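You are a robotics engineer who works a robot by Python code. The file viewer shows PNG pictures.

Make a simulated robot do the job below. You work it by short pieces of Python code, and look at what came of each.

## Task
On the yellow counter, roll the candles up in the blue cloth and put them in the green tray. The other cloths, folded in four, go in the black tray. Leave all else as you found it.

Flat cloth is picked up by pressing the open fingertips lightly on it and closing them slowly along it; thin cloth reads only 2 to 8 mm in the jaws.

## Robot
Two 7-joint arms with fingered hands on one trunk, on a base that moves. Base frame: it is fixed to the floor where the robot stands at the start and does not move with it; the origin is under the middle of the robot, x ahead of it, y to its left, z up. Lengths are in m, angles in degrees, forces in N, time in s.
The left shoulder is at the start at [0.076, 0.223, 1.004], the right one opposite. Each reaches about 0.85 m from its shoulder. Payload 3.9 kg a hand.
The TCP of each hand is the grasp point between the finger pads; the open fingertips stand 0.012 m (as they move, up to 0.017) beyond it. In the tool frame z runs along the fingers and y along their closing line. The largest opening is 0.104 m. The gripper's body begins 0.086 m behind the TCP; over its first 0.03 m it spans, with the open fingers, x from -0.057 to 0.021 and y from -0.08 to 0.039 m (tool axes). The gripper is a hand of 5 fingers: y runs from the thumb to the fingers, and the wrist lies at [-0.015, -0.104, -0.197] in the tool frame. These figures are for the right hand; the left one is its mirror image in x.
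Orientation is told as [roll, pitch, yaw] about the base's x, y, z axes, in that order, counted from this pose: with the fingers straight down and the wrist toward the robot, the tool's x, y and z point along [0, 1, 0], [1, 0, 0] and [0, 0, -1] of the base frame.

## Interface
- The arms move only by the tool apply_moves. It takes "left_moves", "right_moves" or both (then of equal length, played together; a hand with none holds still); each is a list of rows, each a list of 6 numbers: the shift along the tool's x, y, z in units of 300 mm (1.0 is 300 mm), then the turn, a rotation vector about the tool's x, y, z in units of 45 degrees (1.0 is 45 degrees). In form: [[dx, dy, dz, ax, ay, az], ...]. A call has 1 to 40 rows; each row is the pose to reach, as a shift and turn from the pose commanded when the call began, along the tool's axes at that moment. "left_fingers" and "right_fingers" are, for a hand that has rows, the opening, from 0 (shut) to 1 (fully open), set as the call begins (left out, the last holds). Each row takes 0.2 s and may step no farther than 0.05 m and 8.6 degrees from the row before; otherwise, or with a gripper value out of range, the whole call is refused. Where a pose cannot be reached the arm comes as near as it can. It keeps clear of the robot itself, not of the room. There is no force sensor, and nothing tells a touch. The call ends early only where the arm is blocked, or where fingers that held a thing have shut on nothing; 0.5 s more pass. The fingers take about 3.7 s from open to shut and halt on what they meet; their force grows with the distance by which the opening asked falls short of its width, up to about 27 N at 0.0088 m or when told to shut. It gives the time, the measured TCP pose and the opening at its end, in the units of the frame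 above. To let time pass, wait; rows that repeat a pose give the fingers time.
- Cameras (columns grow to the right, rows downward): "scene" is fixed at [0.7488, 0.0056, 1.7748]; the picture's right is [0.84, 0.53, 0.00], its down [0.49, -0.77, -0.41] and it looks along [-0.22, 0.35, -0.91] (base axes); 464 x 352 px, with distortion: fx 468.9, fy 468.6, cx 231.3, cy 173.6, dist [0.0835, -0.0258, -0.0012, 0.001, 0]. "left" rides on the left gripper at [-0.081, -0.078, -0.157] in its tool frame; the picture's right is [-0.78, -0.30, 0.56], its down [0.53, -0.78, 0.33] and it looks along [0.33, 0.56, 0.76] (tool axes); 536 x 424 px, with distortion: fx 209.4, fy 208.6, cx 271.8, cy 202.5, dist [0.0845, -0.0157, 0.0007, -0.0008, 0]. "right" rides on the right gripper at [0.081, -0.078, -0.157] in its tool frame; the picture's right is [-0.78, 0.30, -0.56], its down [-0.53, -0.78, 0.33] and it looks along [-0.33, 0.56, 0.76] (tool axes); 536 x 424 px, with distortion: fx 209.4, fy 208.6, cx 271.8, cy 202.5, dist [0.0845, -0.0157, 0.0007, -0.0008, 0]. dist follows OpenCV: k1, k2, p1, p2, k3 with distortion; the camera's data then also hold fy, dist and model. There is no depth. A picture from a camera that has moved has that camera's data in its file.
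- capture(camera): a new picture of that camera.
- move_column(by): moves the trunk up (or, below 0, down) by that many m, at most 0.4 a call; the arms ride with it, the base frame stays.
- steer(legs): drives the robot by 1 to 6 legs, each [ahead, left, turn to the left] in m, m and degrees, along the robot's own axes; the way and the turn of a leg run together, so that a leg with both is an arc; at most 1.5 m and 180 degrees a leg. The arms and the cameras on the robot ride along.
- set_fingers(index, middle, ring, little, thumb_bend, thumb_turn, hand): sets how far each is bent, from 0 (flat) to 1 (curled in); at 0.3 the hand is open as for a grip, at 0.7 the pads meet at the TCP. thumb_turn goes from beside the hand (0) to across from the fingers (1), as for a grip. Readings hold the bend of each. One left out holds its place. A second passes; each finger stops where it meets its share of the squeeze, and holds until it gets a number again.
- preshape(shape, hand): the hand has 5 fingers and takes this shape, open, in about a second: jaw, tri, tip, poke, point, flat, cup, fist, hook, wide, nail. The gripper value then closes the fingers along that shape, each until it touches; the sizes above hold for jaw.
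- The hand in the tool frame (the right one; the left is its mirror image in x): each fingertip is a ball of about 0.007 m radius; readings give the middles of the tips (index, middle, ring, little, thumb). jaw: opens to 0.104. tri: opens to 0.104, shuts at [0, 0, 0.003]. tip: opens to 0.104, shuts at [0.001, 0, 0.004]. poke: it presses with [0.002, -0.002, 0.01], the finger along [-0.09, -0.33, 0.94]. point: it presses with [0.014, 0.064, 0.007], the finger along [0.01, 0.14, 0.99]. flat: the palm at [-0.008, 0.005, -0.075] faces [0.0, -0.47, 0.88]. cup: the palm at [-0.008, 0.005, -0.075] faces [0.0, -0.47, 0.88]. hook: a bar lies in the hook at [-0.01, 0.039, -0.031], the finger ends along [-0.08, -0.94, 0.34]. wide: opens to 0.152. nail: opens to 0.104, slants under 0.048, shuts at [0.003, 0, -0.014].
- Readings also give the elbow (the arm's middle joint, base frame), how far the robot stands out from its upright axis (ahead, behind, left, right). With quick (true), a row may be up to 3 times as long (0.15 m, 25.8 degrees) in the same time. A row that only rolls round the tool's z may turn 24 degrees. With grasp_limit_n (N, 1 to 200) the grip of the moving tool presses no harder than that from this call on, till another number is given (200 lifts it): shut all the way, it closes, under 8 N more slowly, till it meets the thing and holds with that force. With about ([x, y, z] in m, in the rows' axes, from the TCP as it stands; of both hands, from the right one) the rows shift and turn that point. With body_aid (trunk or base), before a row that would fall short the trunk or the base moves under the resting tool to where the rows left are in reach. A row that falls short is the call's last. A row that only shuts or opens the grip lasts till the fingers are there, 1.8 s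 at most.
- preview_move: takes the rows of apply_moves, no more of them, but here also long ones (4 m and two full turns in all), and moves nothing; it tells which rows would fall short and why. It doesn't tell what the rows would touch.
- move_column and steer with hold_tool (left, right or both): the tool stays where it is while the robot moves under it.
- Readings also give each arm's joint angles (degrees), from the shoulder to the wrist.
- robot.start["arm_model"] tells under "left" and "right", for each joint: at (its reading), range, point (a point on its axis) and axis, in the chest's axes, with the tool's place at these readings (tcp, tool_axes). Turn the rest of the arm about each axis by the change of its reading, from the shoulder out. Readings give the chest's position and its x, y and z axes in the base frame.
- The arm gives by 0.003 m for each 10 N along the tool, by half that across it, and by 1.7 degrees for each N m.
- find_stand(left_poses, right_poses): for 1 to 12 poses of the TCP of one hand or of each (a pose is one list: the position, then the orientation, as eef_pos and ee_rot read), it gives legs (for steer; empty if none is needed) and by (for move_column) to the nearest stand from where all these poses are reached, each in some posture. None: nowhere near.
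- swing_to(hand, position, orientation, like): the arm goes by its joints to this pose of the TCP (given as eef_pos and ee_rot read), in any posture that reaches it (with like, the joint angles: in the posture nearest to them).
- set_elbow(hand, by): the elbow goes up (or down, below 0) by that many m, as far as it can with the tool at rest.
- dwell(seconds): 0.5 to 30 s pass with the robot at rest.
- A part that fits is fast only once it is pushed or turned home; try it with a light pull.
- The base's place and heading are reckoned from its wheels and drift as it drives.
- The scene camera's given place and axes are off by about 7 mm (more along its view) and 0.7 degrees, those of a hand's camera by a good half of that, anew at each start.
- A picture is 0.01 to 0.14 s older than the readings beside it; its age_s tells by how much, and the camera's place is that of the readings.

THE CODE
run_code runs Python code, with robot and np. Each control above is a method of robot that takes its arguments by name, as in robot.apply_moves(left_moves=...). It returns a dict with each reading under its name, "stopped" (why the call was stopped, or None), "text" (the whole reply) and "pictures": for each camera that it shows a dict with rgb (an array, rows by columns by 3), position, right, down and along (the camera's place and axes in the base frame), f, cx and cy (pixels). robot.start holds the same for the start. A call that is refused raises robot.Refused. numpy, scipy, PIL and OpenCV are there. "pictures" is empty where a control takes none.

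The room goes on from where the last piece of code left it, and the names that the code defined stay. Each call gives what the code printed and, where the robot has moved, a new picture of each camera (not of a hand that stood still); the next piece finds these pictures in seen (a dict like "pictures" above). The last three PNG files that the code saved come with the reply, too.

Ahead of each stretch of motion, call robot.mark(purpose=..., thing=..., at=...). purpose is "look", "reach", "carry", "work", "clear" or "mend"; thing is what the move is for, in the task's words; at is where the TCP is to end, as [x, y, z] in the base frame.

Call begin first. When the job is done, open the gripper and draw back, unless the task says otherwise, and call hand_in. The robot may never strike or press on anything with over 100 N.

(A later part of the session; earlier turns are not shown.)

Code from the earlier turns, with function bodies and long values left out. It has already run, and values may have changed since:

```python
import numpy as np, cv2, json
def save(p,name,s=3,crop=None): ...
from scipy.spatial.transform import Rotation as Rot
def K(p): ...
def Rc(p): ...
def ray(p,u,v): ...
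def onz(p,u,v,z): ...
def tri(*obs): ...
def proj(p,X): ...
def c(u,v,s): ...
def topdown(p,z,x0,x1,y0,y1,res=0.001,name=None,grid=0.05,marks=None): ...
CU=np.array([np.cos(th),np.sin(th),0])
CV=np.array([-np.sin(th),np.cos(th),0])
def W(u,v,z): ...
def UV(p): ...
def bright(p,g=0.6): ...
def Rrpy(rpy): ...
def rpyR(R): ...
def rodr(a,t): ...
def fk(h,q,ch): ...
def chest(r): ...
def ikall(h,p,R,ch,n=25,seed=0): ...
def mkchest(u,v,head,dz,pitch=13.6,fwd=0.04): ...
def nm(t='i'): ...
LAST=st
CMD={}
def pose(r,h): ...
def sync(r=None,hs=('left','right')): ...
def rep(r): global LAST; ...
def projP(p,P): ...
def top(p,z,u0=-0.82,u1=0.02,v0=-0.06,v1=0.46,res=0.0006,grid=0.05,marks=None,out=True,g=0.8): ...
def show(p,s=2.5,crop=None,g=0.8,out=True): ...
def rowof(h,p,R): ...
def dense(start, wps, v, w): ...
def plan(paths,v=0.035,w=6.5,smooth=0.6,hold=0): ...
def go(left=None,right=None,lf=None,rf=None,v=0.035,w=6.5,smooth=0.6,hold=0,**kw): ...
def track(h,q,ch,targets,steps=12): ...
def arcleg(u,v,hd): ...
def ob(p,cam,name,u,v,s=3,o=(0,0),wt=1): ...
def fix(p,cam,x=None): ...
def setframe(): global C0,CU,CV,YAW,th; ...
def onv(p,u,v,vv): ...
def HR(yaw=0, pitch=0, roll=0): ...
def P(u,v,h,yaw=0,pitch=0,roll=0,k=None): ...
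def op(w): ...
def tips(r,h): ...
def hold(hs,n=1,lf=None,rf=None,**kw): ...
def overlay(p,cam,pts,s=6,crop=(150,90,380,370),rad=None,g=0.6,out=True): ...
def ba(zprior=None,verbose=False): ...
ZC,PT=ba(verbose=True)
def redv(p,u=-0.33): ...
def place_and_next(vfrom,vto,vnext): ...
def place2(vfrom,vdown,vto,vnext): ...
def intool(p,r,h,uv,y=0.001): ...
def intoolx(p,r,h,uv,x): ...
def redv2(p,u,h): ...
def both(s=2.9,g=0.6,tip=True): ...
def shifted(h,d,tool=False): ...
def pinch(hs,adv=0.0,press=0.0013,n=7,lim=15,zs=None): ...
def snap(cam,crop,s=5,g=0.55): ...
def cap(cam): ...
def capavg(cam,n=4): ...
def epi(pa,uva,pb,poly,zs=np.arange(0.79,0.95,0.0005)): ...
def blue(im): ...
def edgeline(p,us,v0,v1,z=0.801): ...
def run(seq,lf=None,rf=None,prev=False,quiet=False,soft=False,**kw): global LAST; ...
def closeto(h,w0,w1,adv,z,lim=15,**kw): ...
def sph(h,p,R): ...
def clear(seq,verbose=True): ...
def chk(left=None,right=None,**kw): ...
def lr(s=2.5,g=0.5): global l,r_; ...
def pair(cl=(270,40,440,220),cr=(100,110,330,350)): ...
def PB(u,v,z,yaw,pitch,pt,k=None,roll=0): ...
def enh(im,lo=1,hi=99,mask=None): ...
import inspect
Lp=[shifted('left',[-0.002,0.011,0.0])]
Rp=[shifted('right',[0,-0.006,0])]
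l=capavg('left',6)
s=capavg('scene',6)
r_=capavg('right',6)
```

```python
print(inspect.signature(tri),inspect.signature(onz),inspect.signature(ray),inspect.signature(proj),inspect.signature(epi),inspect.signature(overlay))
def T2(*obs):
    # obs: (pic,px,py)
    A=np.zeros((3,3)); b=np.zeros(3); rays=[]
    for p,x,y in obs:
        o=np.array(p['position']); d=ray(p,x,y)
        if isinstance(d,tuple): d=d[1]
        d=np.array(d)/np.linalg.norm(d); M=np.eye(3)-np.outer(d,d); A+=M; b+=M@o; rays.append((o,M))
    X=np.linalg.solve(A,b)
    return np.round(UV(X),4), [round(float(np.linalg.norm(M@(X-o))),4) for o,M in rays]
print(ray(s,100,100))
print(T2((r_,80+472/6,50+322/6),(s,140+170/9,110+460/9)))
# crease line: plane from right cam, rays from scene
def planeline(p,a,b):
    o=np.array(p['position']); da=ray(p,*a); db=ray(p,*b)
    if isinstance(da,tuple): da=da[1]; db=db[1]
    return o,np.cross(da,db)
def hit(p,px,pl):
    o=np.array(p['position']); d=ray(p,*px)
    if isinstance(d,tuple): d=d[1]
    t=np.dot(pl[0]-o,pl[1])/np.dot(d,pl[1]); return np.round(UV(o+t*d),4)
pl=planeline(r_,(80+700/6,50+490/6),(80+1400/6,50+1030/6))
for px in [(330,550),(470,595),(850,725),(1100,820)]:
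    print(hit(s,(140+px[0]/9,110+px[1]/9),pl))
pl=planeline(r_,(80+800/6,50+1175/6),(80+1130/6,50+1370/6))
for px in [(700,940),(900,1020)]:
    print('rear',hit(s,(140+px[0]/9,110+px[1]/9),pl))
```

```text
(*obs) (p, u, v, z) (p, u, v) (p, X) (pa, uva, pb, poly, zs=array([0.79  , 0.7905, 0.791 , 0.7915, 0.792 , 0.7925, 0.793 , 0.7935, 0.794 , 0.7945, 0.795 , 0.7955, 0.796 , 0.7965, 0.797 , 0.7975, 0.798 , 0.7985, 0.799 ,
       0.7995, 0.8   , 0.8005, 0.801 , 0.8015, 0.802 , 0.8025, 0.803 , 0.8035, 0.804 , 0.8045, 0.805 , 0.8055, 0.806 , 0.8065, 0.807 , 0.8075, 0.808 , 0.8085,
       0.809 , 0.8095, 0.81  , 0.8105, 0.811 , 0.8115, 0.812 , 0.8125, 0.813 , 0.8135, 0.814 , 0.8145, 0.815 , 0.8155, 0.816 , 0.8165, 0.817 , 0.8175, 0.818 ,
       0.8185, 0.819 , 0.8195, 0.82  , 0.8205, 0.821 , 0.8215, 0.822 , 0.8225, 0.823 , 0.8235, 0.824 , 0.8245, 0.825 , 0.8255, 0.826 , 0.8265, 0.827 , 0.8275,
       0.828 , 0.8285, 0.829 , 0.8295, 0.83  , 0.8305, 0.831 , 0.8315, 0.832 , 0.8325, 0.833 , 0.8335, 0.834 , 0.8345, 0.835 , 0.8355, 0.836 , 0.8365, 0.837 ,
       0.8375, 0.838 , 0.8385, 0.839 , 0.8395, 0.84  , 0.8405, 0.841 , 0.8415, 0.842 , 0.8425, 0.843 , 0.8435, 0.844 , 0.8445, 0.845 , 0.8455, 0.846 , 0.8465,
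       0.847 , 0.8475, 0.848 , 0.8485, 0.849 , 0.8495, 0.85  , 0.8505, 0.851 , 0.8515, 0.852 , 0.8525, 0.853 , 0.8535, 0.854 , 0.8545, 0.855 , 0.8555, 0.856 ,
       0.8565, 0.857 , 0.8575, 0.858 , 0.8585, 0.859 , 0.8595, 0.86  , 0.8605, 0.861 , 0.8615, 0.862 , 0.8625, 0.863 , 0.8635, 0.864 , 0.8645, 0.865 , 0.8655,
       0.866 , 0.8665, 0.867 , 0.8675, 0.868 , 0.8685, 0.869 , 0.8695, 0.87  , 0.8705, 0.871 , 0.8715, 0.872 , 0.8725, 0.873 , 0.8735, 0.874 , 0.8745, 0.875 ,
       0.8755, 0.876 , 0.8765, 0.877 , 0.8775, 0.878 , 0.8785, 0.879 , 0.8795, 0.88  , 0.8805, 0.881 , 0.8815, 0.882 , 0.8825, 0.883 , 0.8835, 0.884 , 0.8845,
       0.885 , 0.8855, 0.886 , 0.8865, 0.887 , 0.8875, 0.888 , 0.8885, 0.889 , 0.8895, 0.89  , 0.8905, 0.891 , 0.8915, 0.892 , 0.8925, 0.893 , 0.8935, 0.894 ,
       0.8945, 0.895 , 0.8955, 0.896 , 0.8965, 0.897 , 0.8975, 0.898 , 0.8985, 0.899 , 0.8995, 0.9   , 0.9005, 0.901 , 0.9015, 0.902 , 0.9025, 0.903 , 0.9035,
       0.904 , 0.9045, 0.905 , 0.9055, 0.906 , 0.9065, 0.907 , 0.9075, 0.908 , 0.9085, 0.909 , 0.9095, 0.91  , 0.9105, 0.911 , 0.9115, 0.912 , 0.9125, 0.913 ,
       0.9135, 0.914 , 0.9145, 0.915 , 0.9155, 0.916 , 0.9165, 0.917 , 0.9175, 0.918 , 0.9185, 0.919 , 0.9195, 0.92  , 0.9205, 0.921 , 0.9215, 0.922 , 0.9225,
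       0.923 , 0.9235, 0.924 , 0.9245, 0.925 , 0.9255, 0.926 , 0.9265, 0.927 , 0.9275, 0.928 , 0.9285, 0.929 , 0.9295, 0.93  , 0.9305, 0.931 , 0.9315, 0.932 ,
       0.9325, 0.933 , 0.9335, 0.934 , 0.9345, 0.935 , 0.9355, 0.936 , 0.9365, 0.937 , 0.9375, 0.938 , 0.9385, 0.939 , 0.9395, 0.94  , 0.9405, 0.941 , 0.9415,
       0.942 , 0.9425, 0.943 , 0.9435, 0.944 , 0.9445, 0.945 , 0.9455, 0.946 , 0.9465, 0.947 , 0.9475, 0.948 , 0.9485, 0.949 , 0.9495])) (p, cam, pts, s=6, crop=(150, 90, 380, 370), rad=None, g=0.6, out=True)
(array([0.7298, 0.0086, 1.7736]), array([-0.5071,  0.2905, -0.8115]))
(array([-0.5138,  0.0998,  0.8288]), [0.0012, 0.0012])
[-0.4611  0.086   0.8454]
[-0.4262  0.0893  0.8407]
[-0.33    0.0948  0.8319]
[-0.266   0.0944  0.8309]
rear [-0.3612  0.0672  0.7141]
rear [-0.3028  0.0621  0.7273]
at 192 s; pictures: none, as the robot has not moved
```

```python
print(CU,CV,P(0,0,0,0,0))
CU3=np.array([CU[0],CU[1],0.]); CV3=np.array([CV[0],CV[1],0.])
def Ru(a): return Rot.from_rotvec(np.radians(a)*CU3).as_matrix()
def Rv(a): return Rot.from_rotvec(np.radians(a)*CV3).as_matrix()
def Rz(a): return Rot.from_rotvec(np.radians(a)*np.array([0,0,1.])).as_matrix()
RL0=CMD['left'][1].copy()
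def Q(u,v,z,R): return (np.array(W(u,v,z)),R)
Lpath=[Q(-0.417,0.207,0.862,Ru(8)@RL0),Q(-0.413,0.172,0.906,Ru(18)@RL0),Q(-0.408,0.125,0.929,Ru(30)@RL0),Q(-0.405,0.092,0.931,Ru(38)@RL0),
       Q(-0.40,0.046,0.917,Ru(50)@RL0),Q(-0.397,0.014,0.883,Ru(60)@RL0),Q(-0.395,0.004,0.845,Ru(66)@RL0)]
Rout=[P(-0.381,0.066,0.055,2,0.5),P(-0.33,0.05,0.10,8,0),P(-0.24,0.04,0.12,20,0)]
chk(right=Rout)
chk(left=Lpath)
```

```text
[0.9801 0.1987 0.    ] [-0.1987  0.9801  0.    ] (array([0.8715, 0.2983, 0.8022]), array([[-0.9801, -0.1987,  0.    ],
       [-0.1987,  0.9801,  0.    ],
       [ 0.    ,  0.    , -1.    ]]))
clear {}
9 rows every row is in reach
right 
clear {('left', 'counter'): (0.03, 11, 9), 'hands': (-0.061, 7, (2, 5))}
13 rows left hand would fall short: row 8, 9, 10, 11, 12, 13 (row 8: the arm would meet the other arm; short by 0.017 m and 4.0 degrees; another posture of the arm reaches the last pose; with body_aid the robot looks for a place from which the rows are in reach)
left
at 192 s; pictures: scene
```

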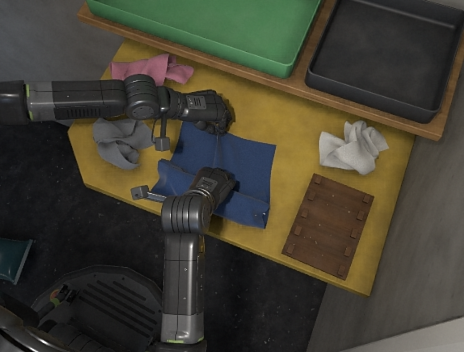

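```python
robot.mark(purpose='clear',thing='blue cloth',at=[float(x) for x in W(-0.26,0.04,0.92)])
r=go(right=[P(-0.381,0.066,0.011,2,0.5)],rf=op(0.074),hold=1,soft=True,quiet=True)
Rout=[P(-0.381,0.066,0.055,2,0.5),P(-0.34,0.055,0.095,4,0),P(-0.26,0.04,0.115,6,0)]
r=go(right=Rout,v=0.03,soft=True)
chk(left=Lpath)
s=capavg('scene',4); show(s,9,crop=(140,110,290,240),g=0.6)
lr()
```

```text
t 194.9 stopped None
  left uvz [-0.4193  0.2291  0.8182] rot [-0.2, -15.0, 45.5] w 0.0 elb [-0.79 -0.02  1.06] q [57, 0, -79, 49, 58, -24, -1]
  right uvz [-0.2602  0.0408  0.9171] rot [0.1, 0.2, 107.5] w 0.0732 elb [-0.18 -0.33  0.99] q [1, 41, 2, 122, 41, -80, 8]
clear {('left', 'counter'): (0.03, 11, 9)}
13 rows every row is in reach
left
at 195 s; pictures: scene, right, im074.png, i075.png
```

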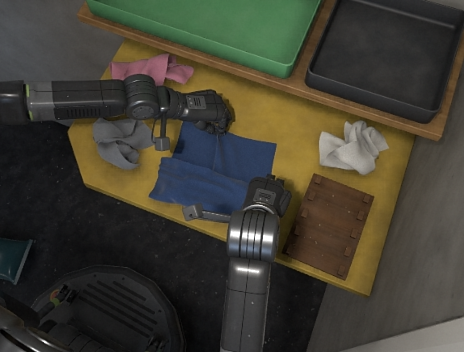

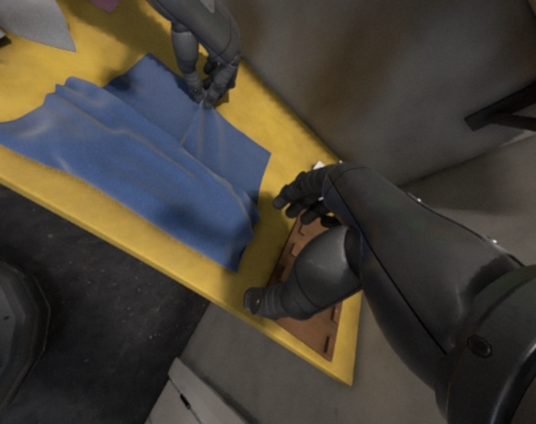

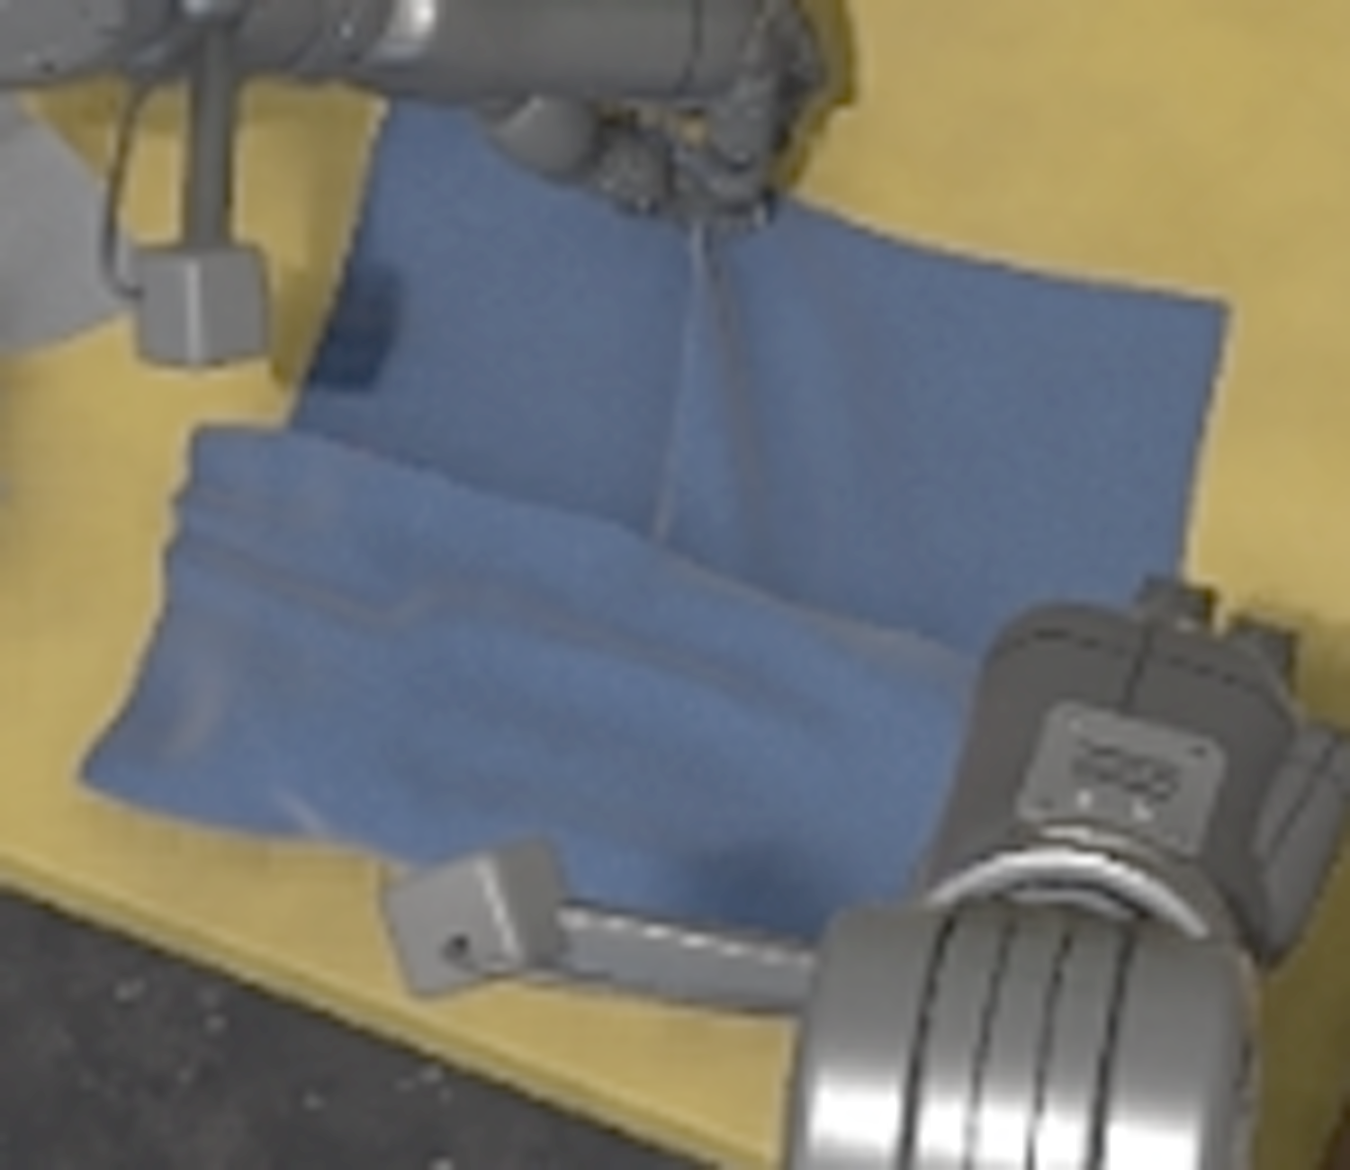

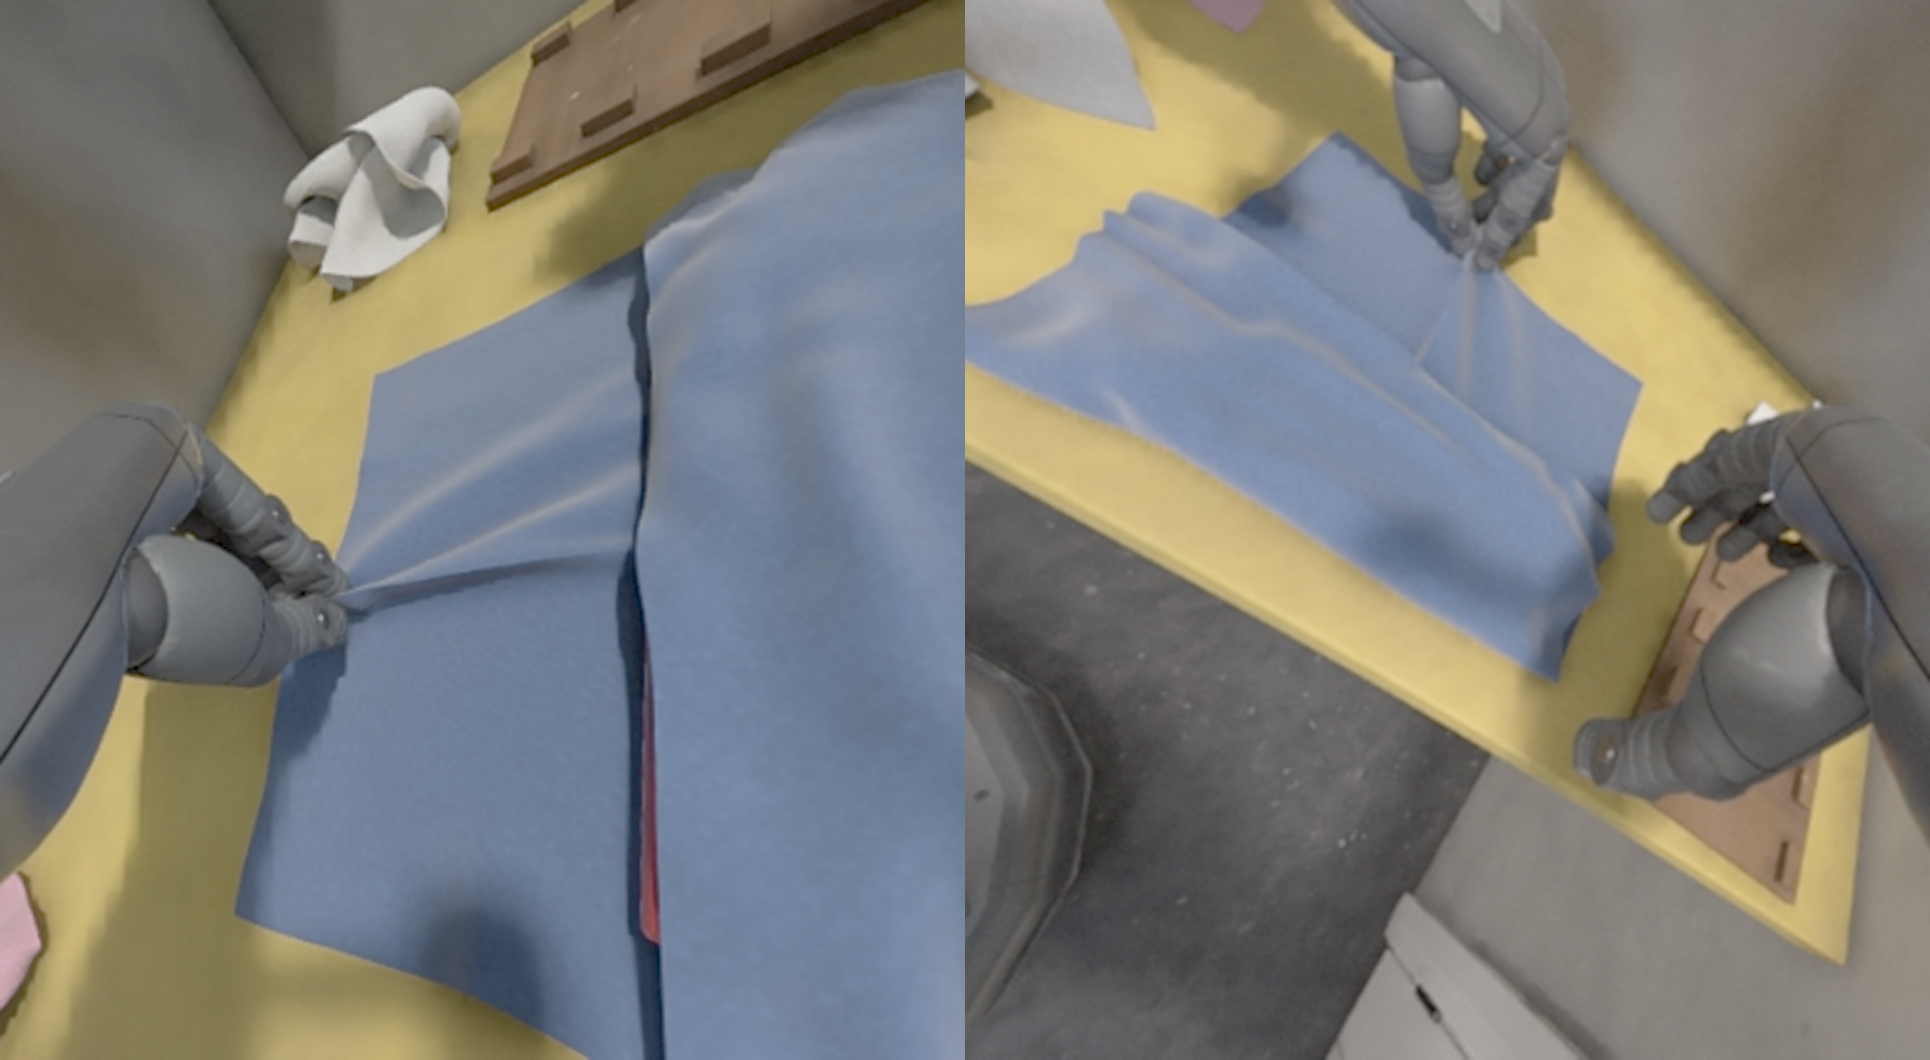

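```python
s=capavg('scene',6); l=capavg('left',6); r_=capavg('right',6)
top(s,0.815,u0=-0.6,u1=-0.18,v0=-0.04,v1=0.28,res=0.0003,grid=0.02,g=0.6)
top(r_,0.815,u0=-0.6,u1=-0.18,v0=-0.04,v1=0.28,res=0.0003,grid=0.02,g=0.6)
top(l,0.815,u0=-0.6,u1=-0.18,v0=-0.04,v1=0.28,res=0.0003,grid=0.02,g=0.6)
```

```text
at 195 s; pictures: top076.png, top077.png, top078.png
```

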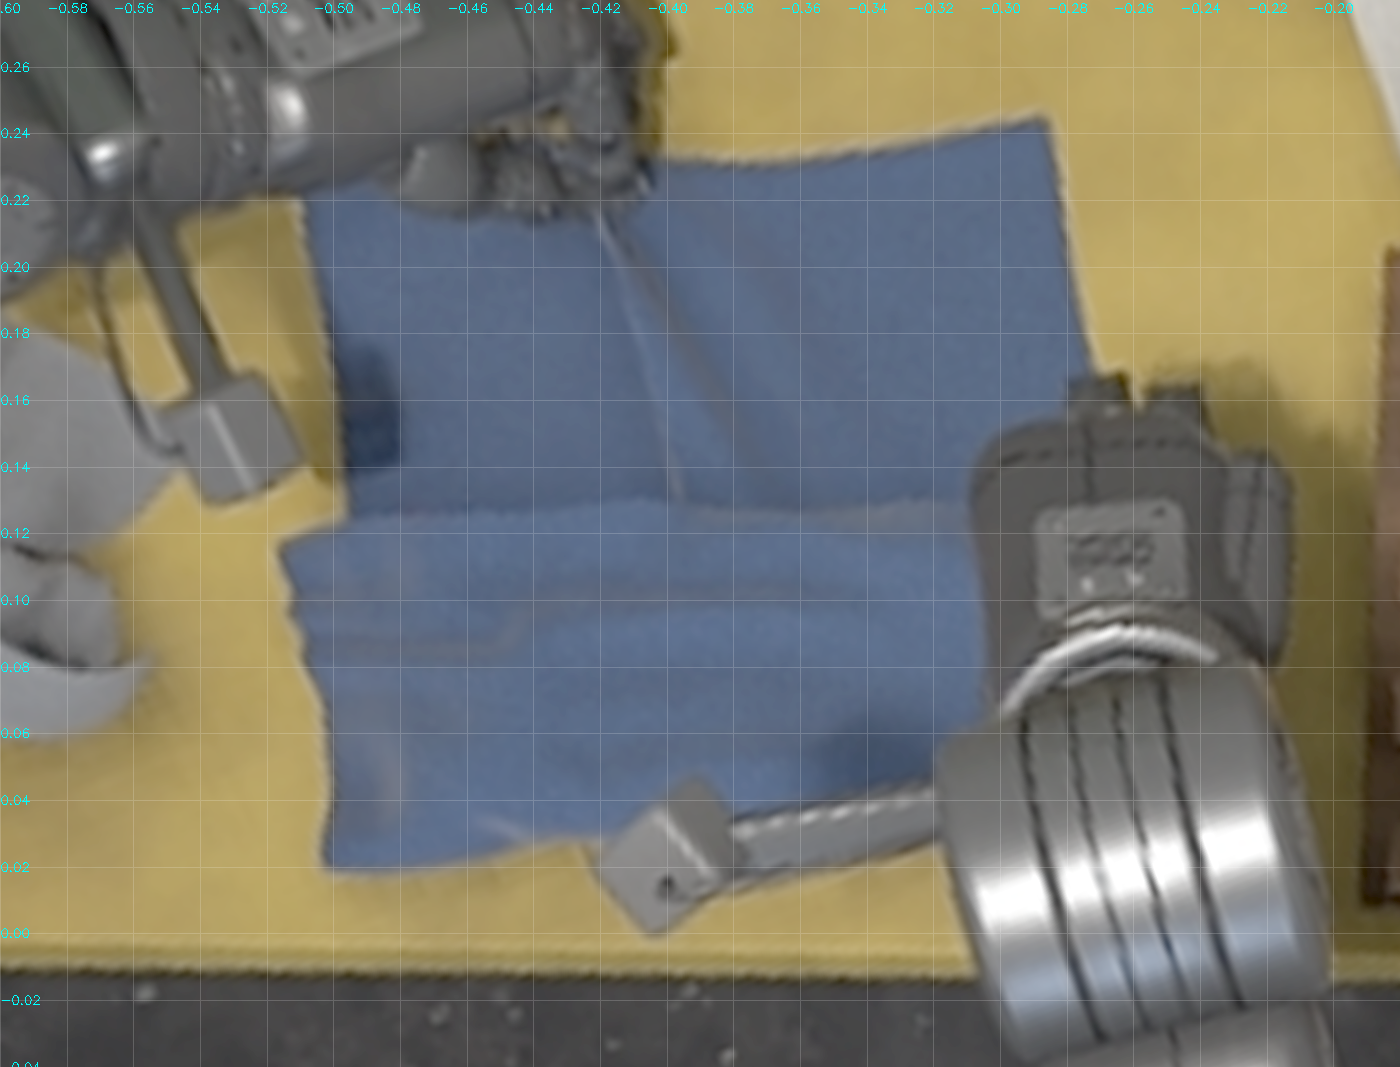

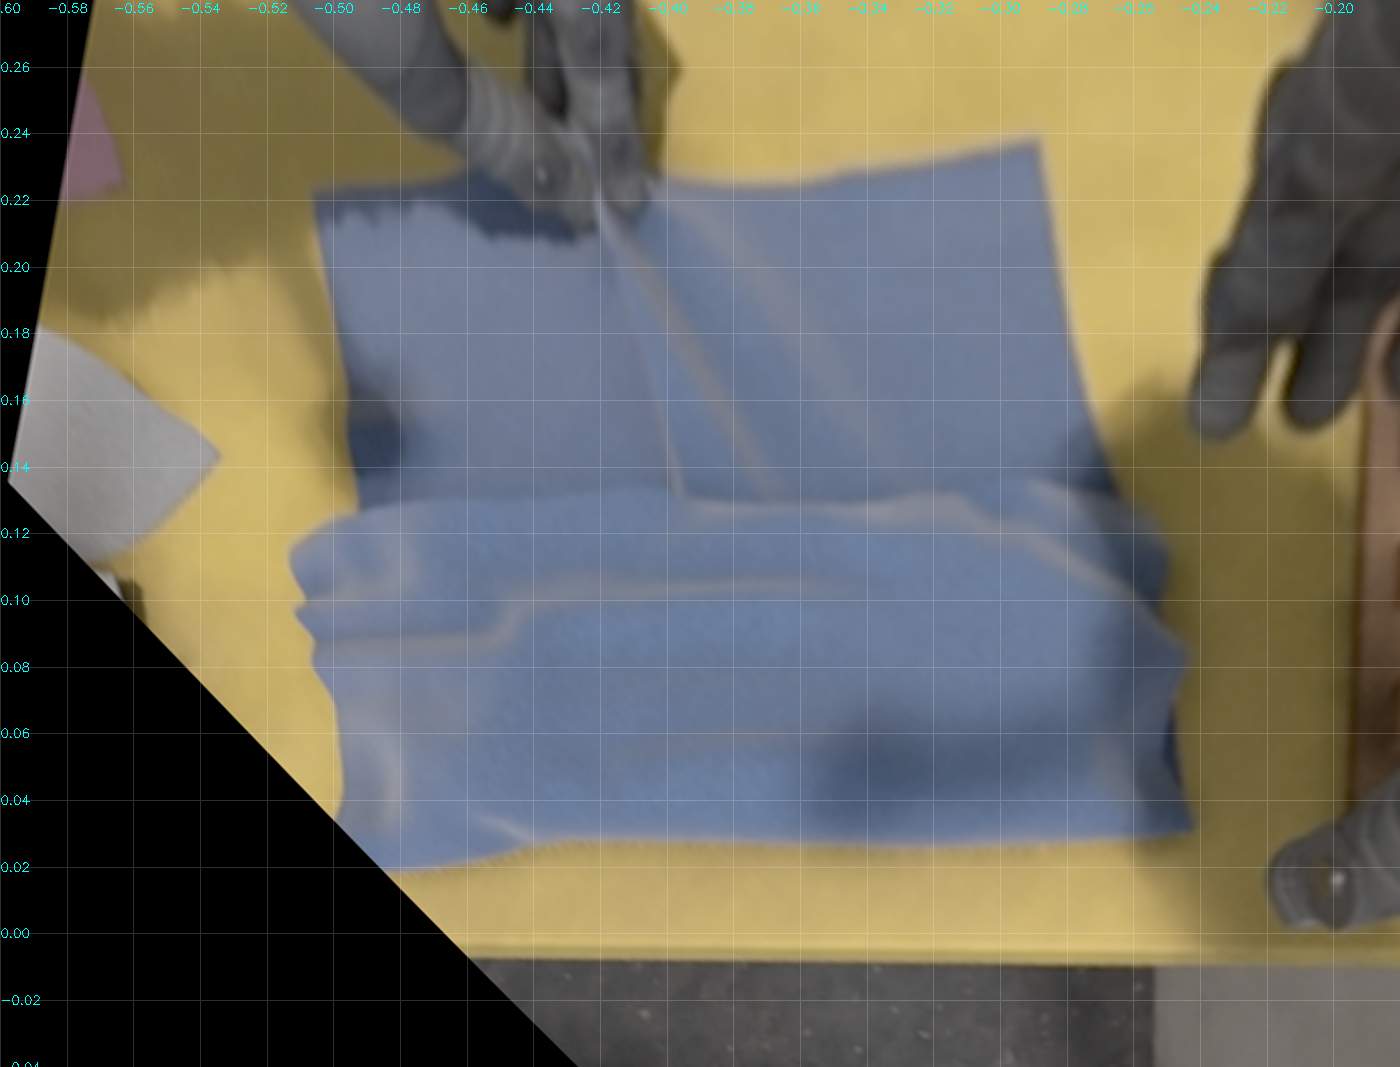

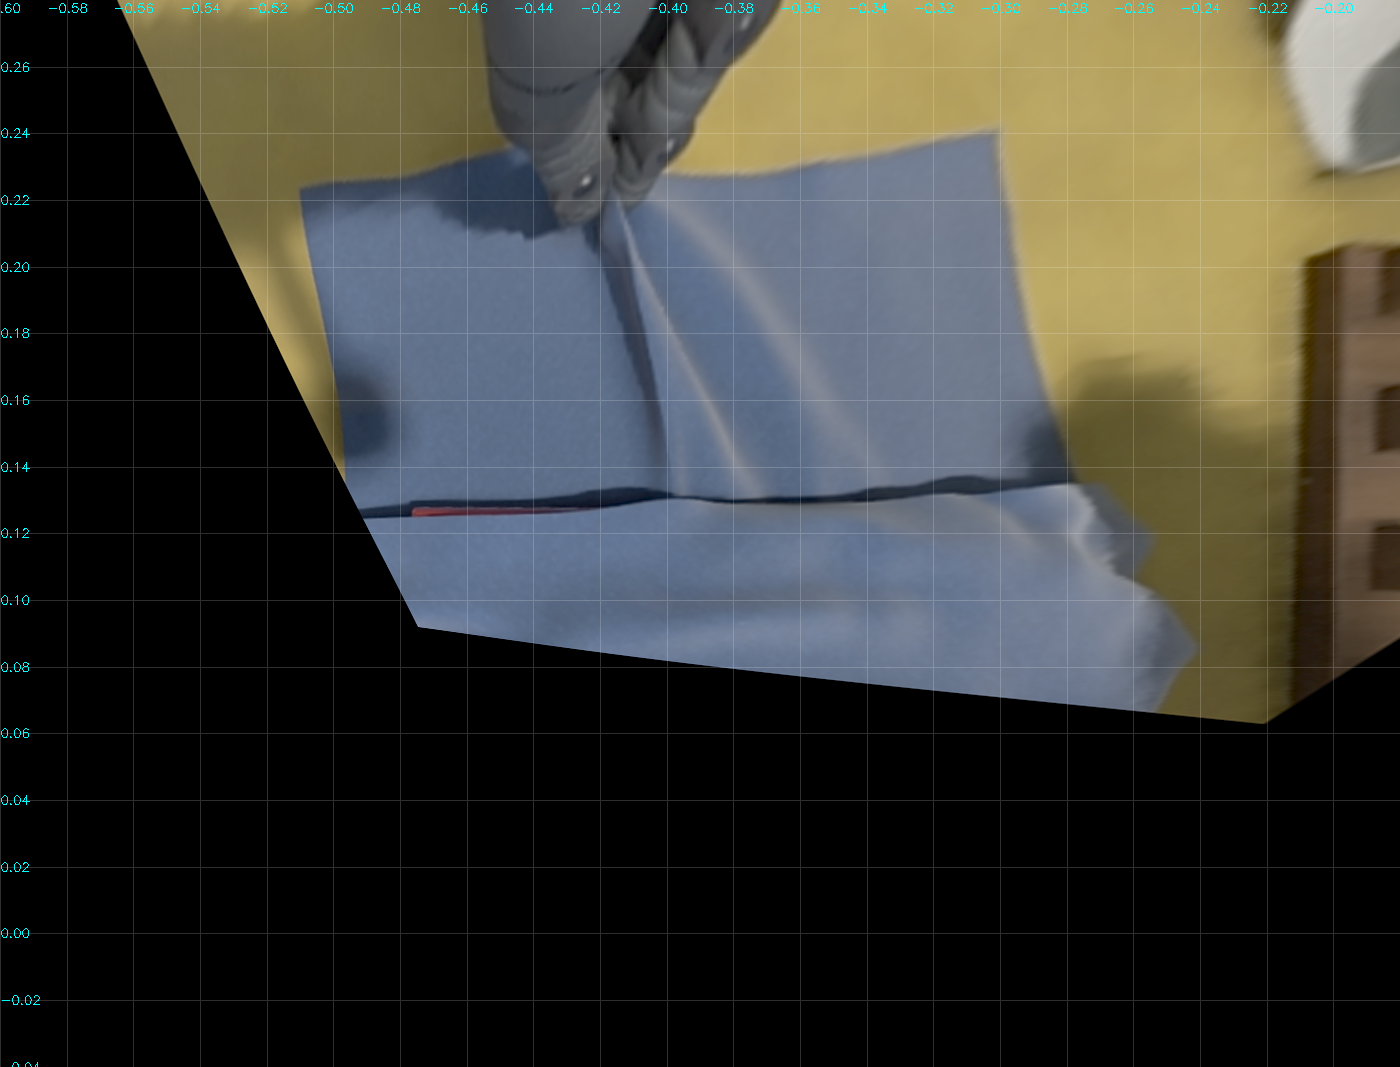

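```python
def PZ(u,v,z,yaw=0,pitch=0,roll=0,k=None): return P(u,v,z-ZC,yaw,pitch,roll,k)
A=[PZ(-0.33,0.055,0.89,3,0.5),PZ(-0.368,0.064,0.86,1,0.5),PZ(-0.37,0.064,0.842,1,0.5)]
B=[PZ(-0.37,0.065,0.8315,1,0.5),PZ(-0.37,0.072,0.829,1,0.5),PZ(-0.37,0.0796,0.8245,1,0.5),PZ(-0.37,0.0855,0.818,1,0.5),PZ(-0.37,0.087,0.8145,1,0.5)]
chk(right=A+B)
robot.mark(purpose='mend',thing='blue cloth',at=[float(x) for x in B[-1][0]])
r=go(right=A,rf=1.0,v=0.022,soft=True)
print(tips(r,'right'))
lr()
```

```text
clear {('right', 'counter'): (0.031, 6, 7)}
8 rows every row is in reach
right 
t 196.9 stopped None
  left uvz [-0.4191  0.2292  0.8181] rot [-0.2, -15.0, 45.5] w 0.0 elb [-0.79 -0.02  1.06] q [57, -1, -79, 49, 58, -24, -1]
  right uvz [-0.3703  0.0651  0.8421] rot [0.1, -0.3, 102.8] w 0.1029 elb [-0.25 -0.31  0.94] q [4, 25, -17, 118, 15, -76, 20]
[[0.4769 0.3426 0.8392]
 [0.4933 0.3478 0.8388]
 [0.5098 0.3518 0.843 ]
 [0.5255 0.3534 0.8617]
 [0.508  0.2321 0.8398]]
at 197 s; pictures: scene, right, i079.png
```

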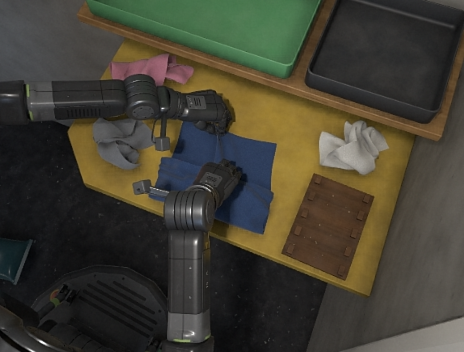

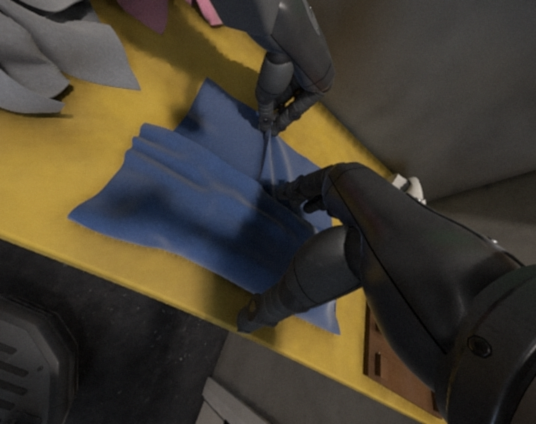

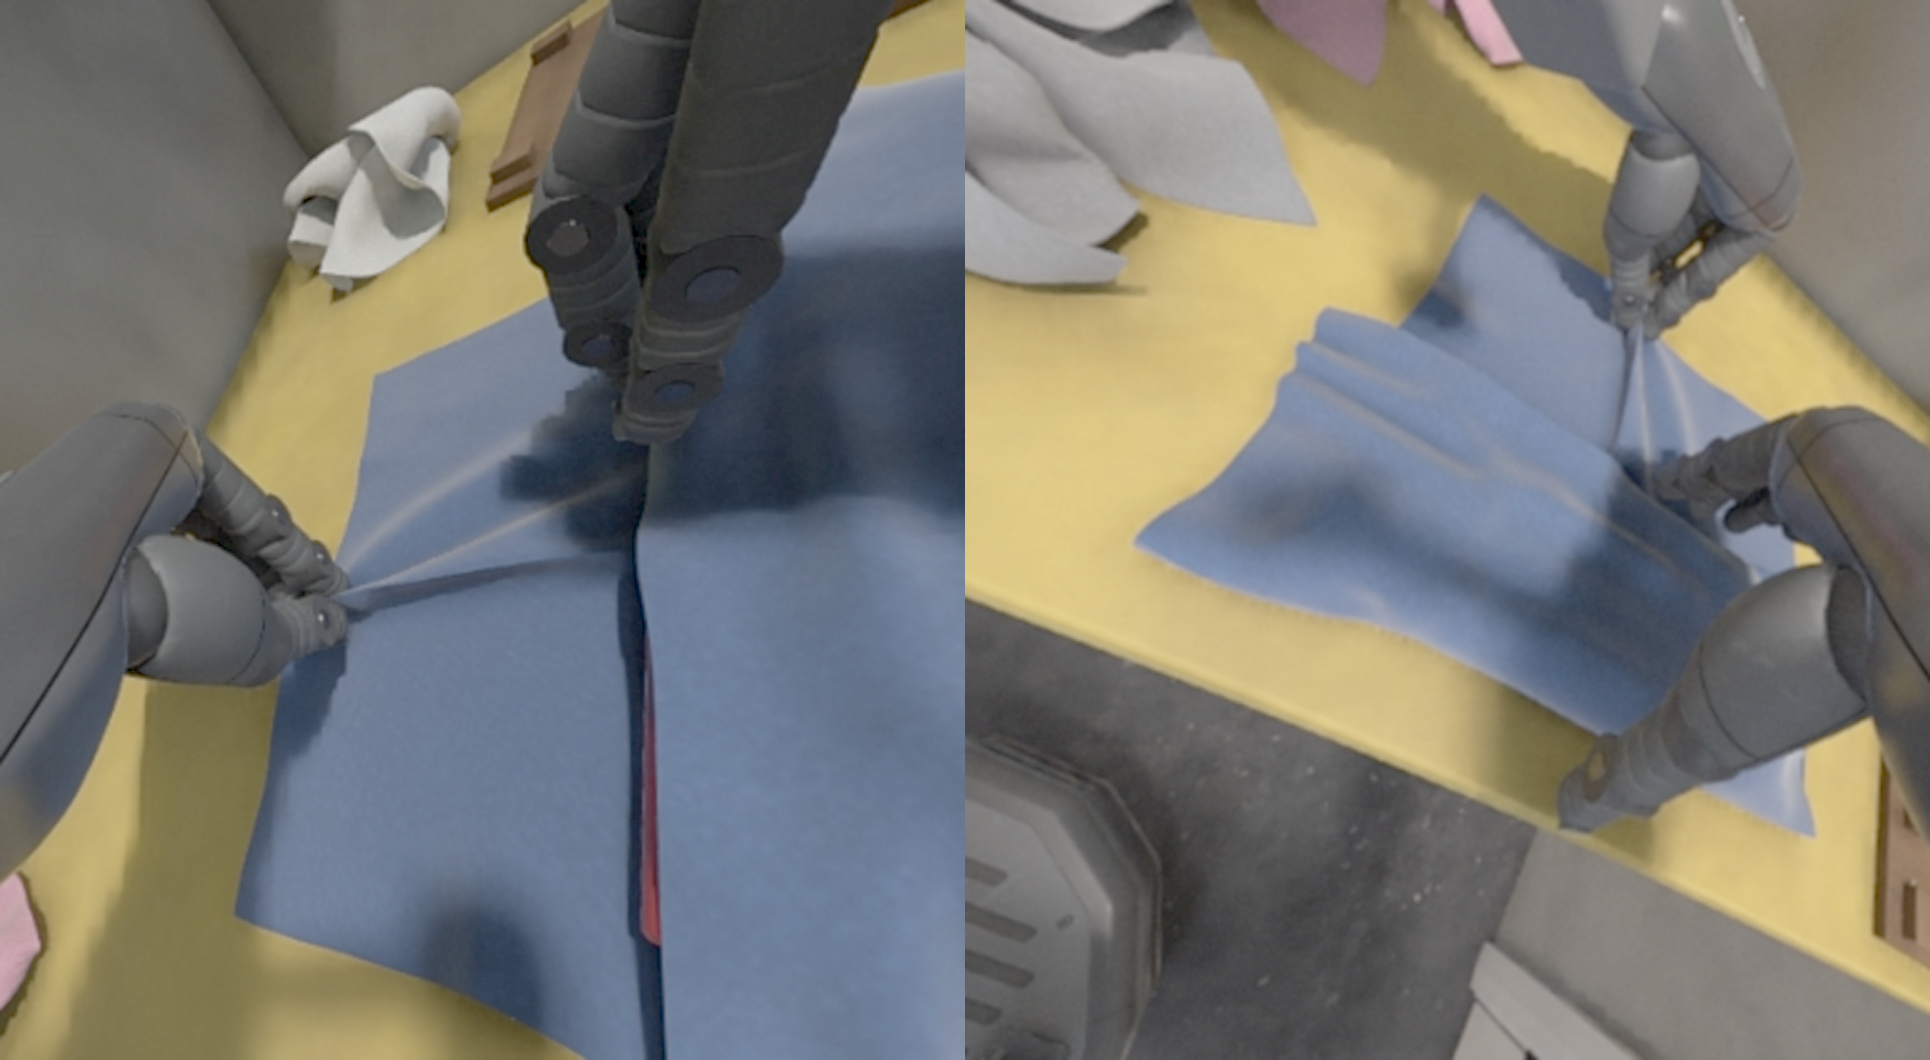

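```python
l=capavg('left',6); r_=capavg('right',6)
print([np.round(UV(t),4) for t in tips(r,'right')])
top(r_,0.82,u0=-0.52,u1=-0.30,v0=0.0,v1=0.16,res=0.00015,grid=0.01,g=0.6)
top(l,0.82,u0=-0.52,u1=-0.30,v0=0.0,v1=0.16,res=0.00015,grid=0.01,g=0.6)
print(UV(l['position']),UV(r_['position']))
```

```text
[array([-0.3779,  0.1219,  0.8392]), array([-0.3608,  0.1237,  0.8388]), array([-0.3438,  0.1244,  0.843 ]), array([-0.3281,  0.1228,  0.8617]), array([-0.3694,  0.0073,  0.8398])]
[-0.4723  0.0973  0.9513] [-0.4521 -0.0149  0.9976]
at 197 s; pictures: top080.png, top081.png
```

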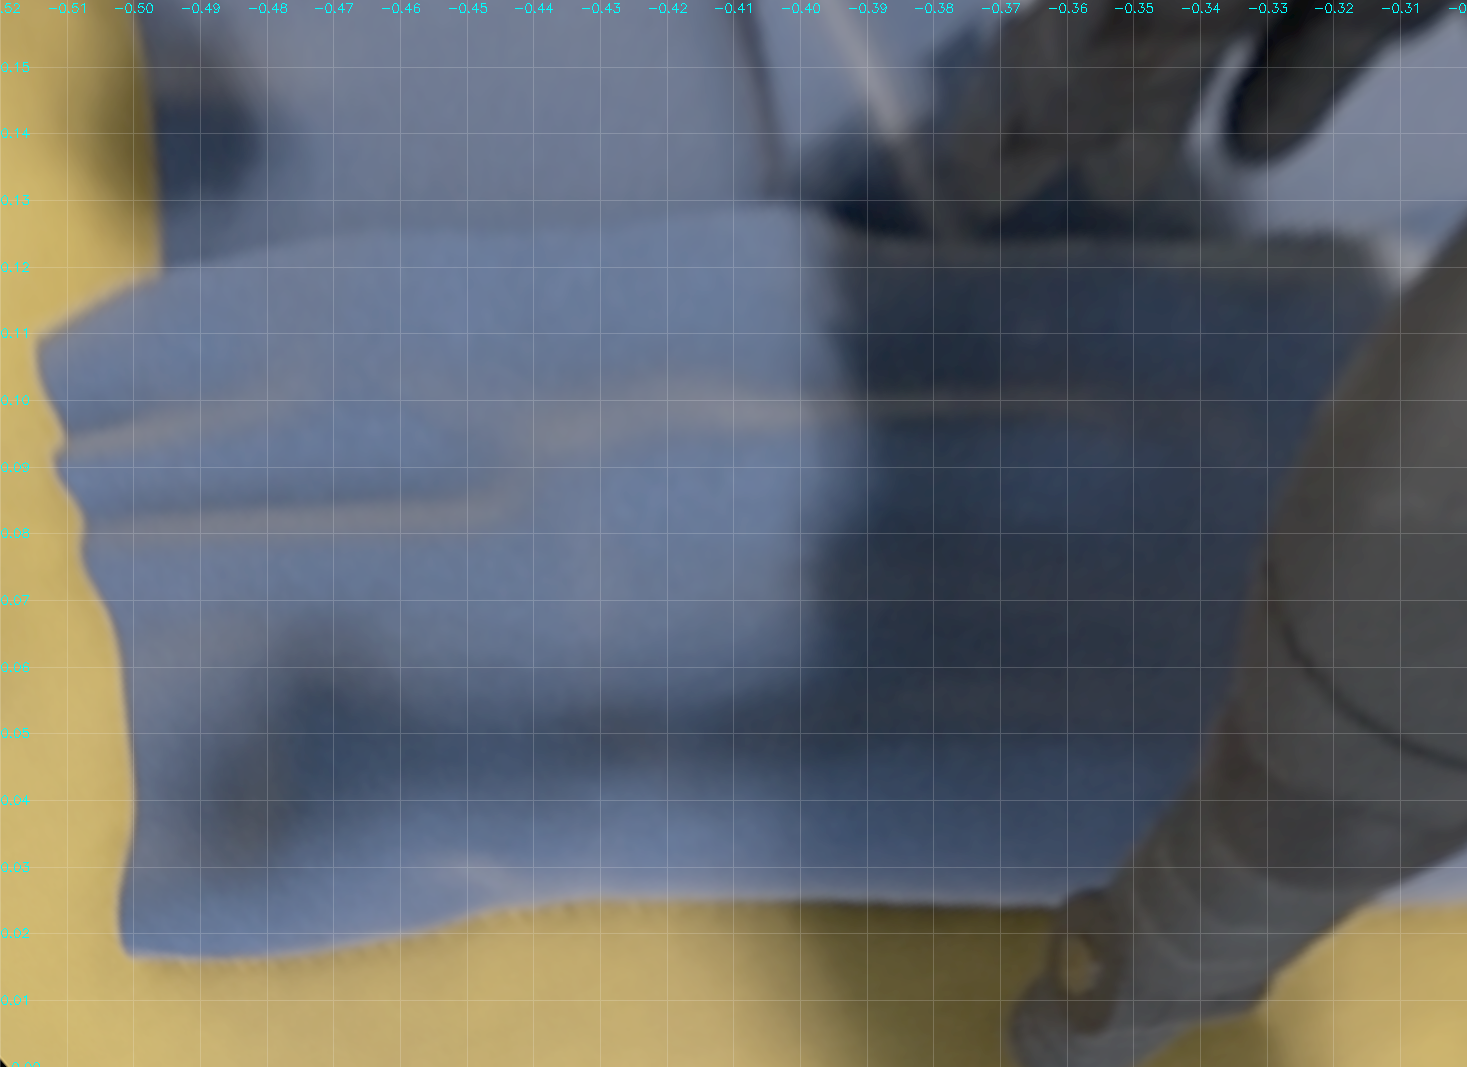

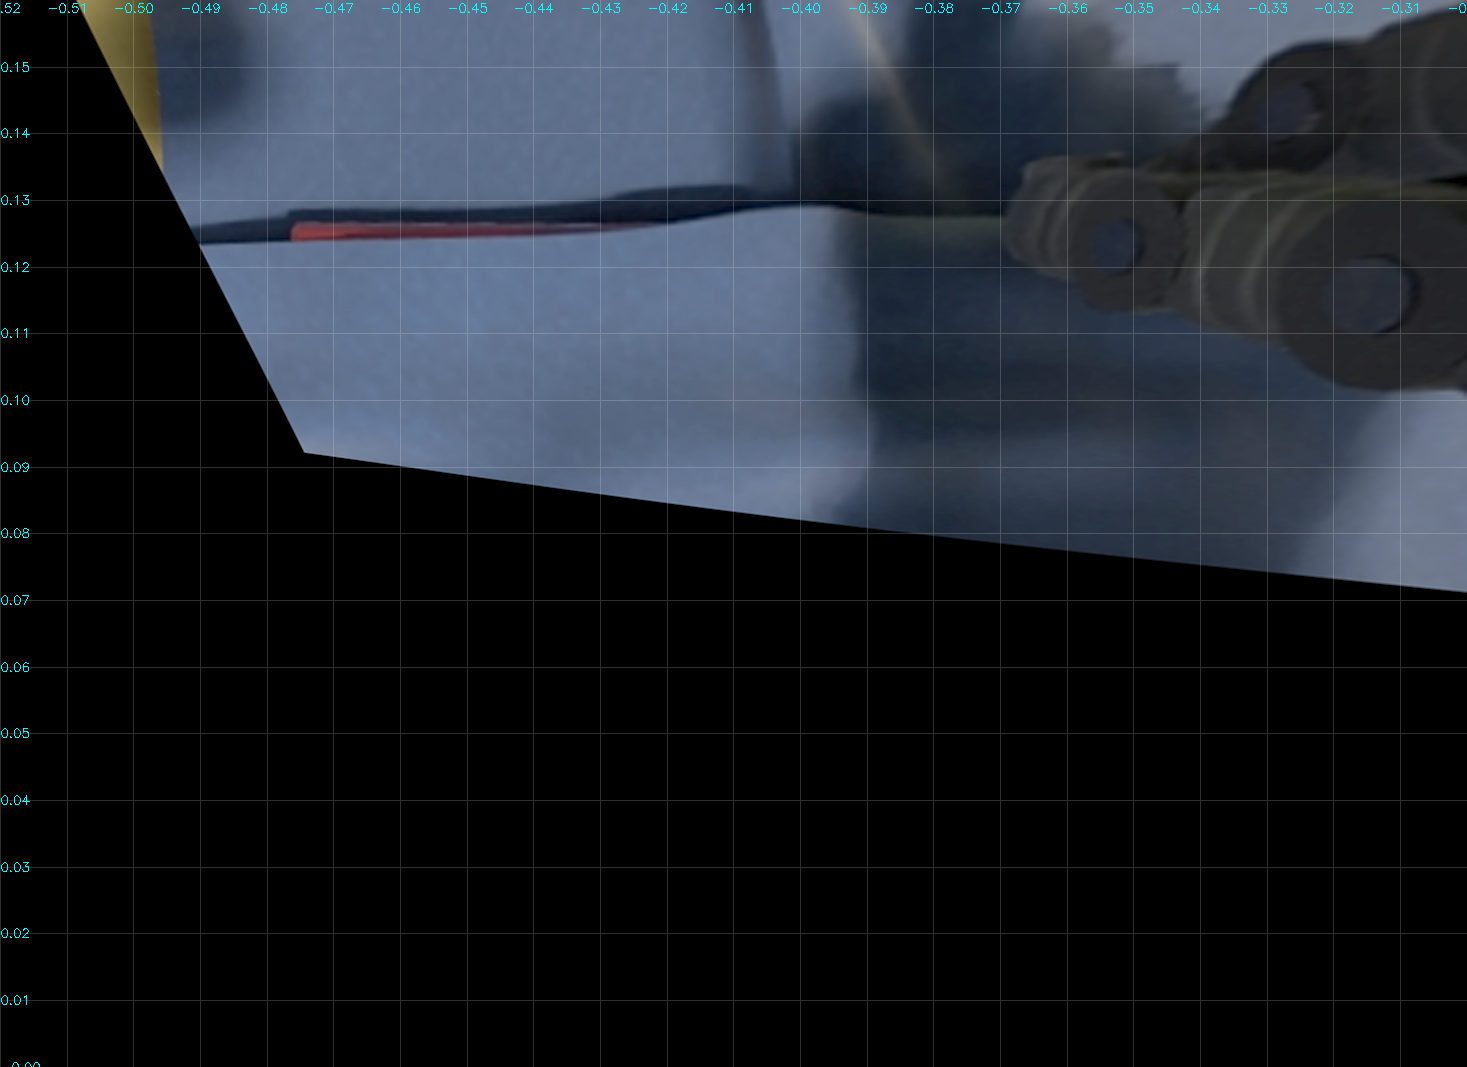

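```python
B=[PZ(-0.37,v_,z_,1,0.5) for v_,z_ in [(0.062,0.835),(0.062,0.8305),(0.069,0.830),(0.078,0.8285),(0.0855,0.8255),(0.091,0.8215),(0.0935,0.8145)]]
r=go(right=B,v=0.006,smooth=0.3,soft=True)
print([np.round(UV(t),4) for t in tips(r,'right')])
lr()
```

```text
t 199.2 stopped None
  left uvz [-0.4192  0.2293  0.8181] rot [-0.2, -15.0, 45.5] w 0.0 elb [-0.79 -0.02  1.06] q [57, -1, -79, 49, 58, -24, -1]
  right uvz [-0.3707  0.0944  0.8143] rot [0.2, -0.2, 102.4] w 0.1029 elb [-0.27 -0.29  0.94] q [7, 23, -18, 109, 14, -71, 19]
[array([-0.3779,  0.1512,  0.8113]), array([-0.3608,  0.1529,  0.8109]), array([-0.3438,  0.1534,  0.815 ]), array([-0.3281,  0.1518,  0.8337]), array([-0.3702,  0.0366,  0.8121])]
at 199 s; pictures: scene, right, i082.png
```

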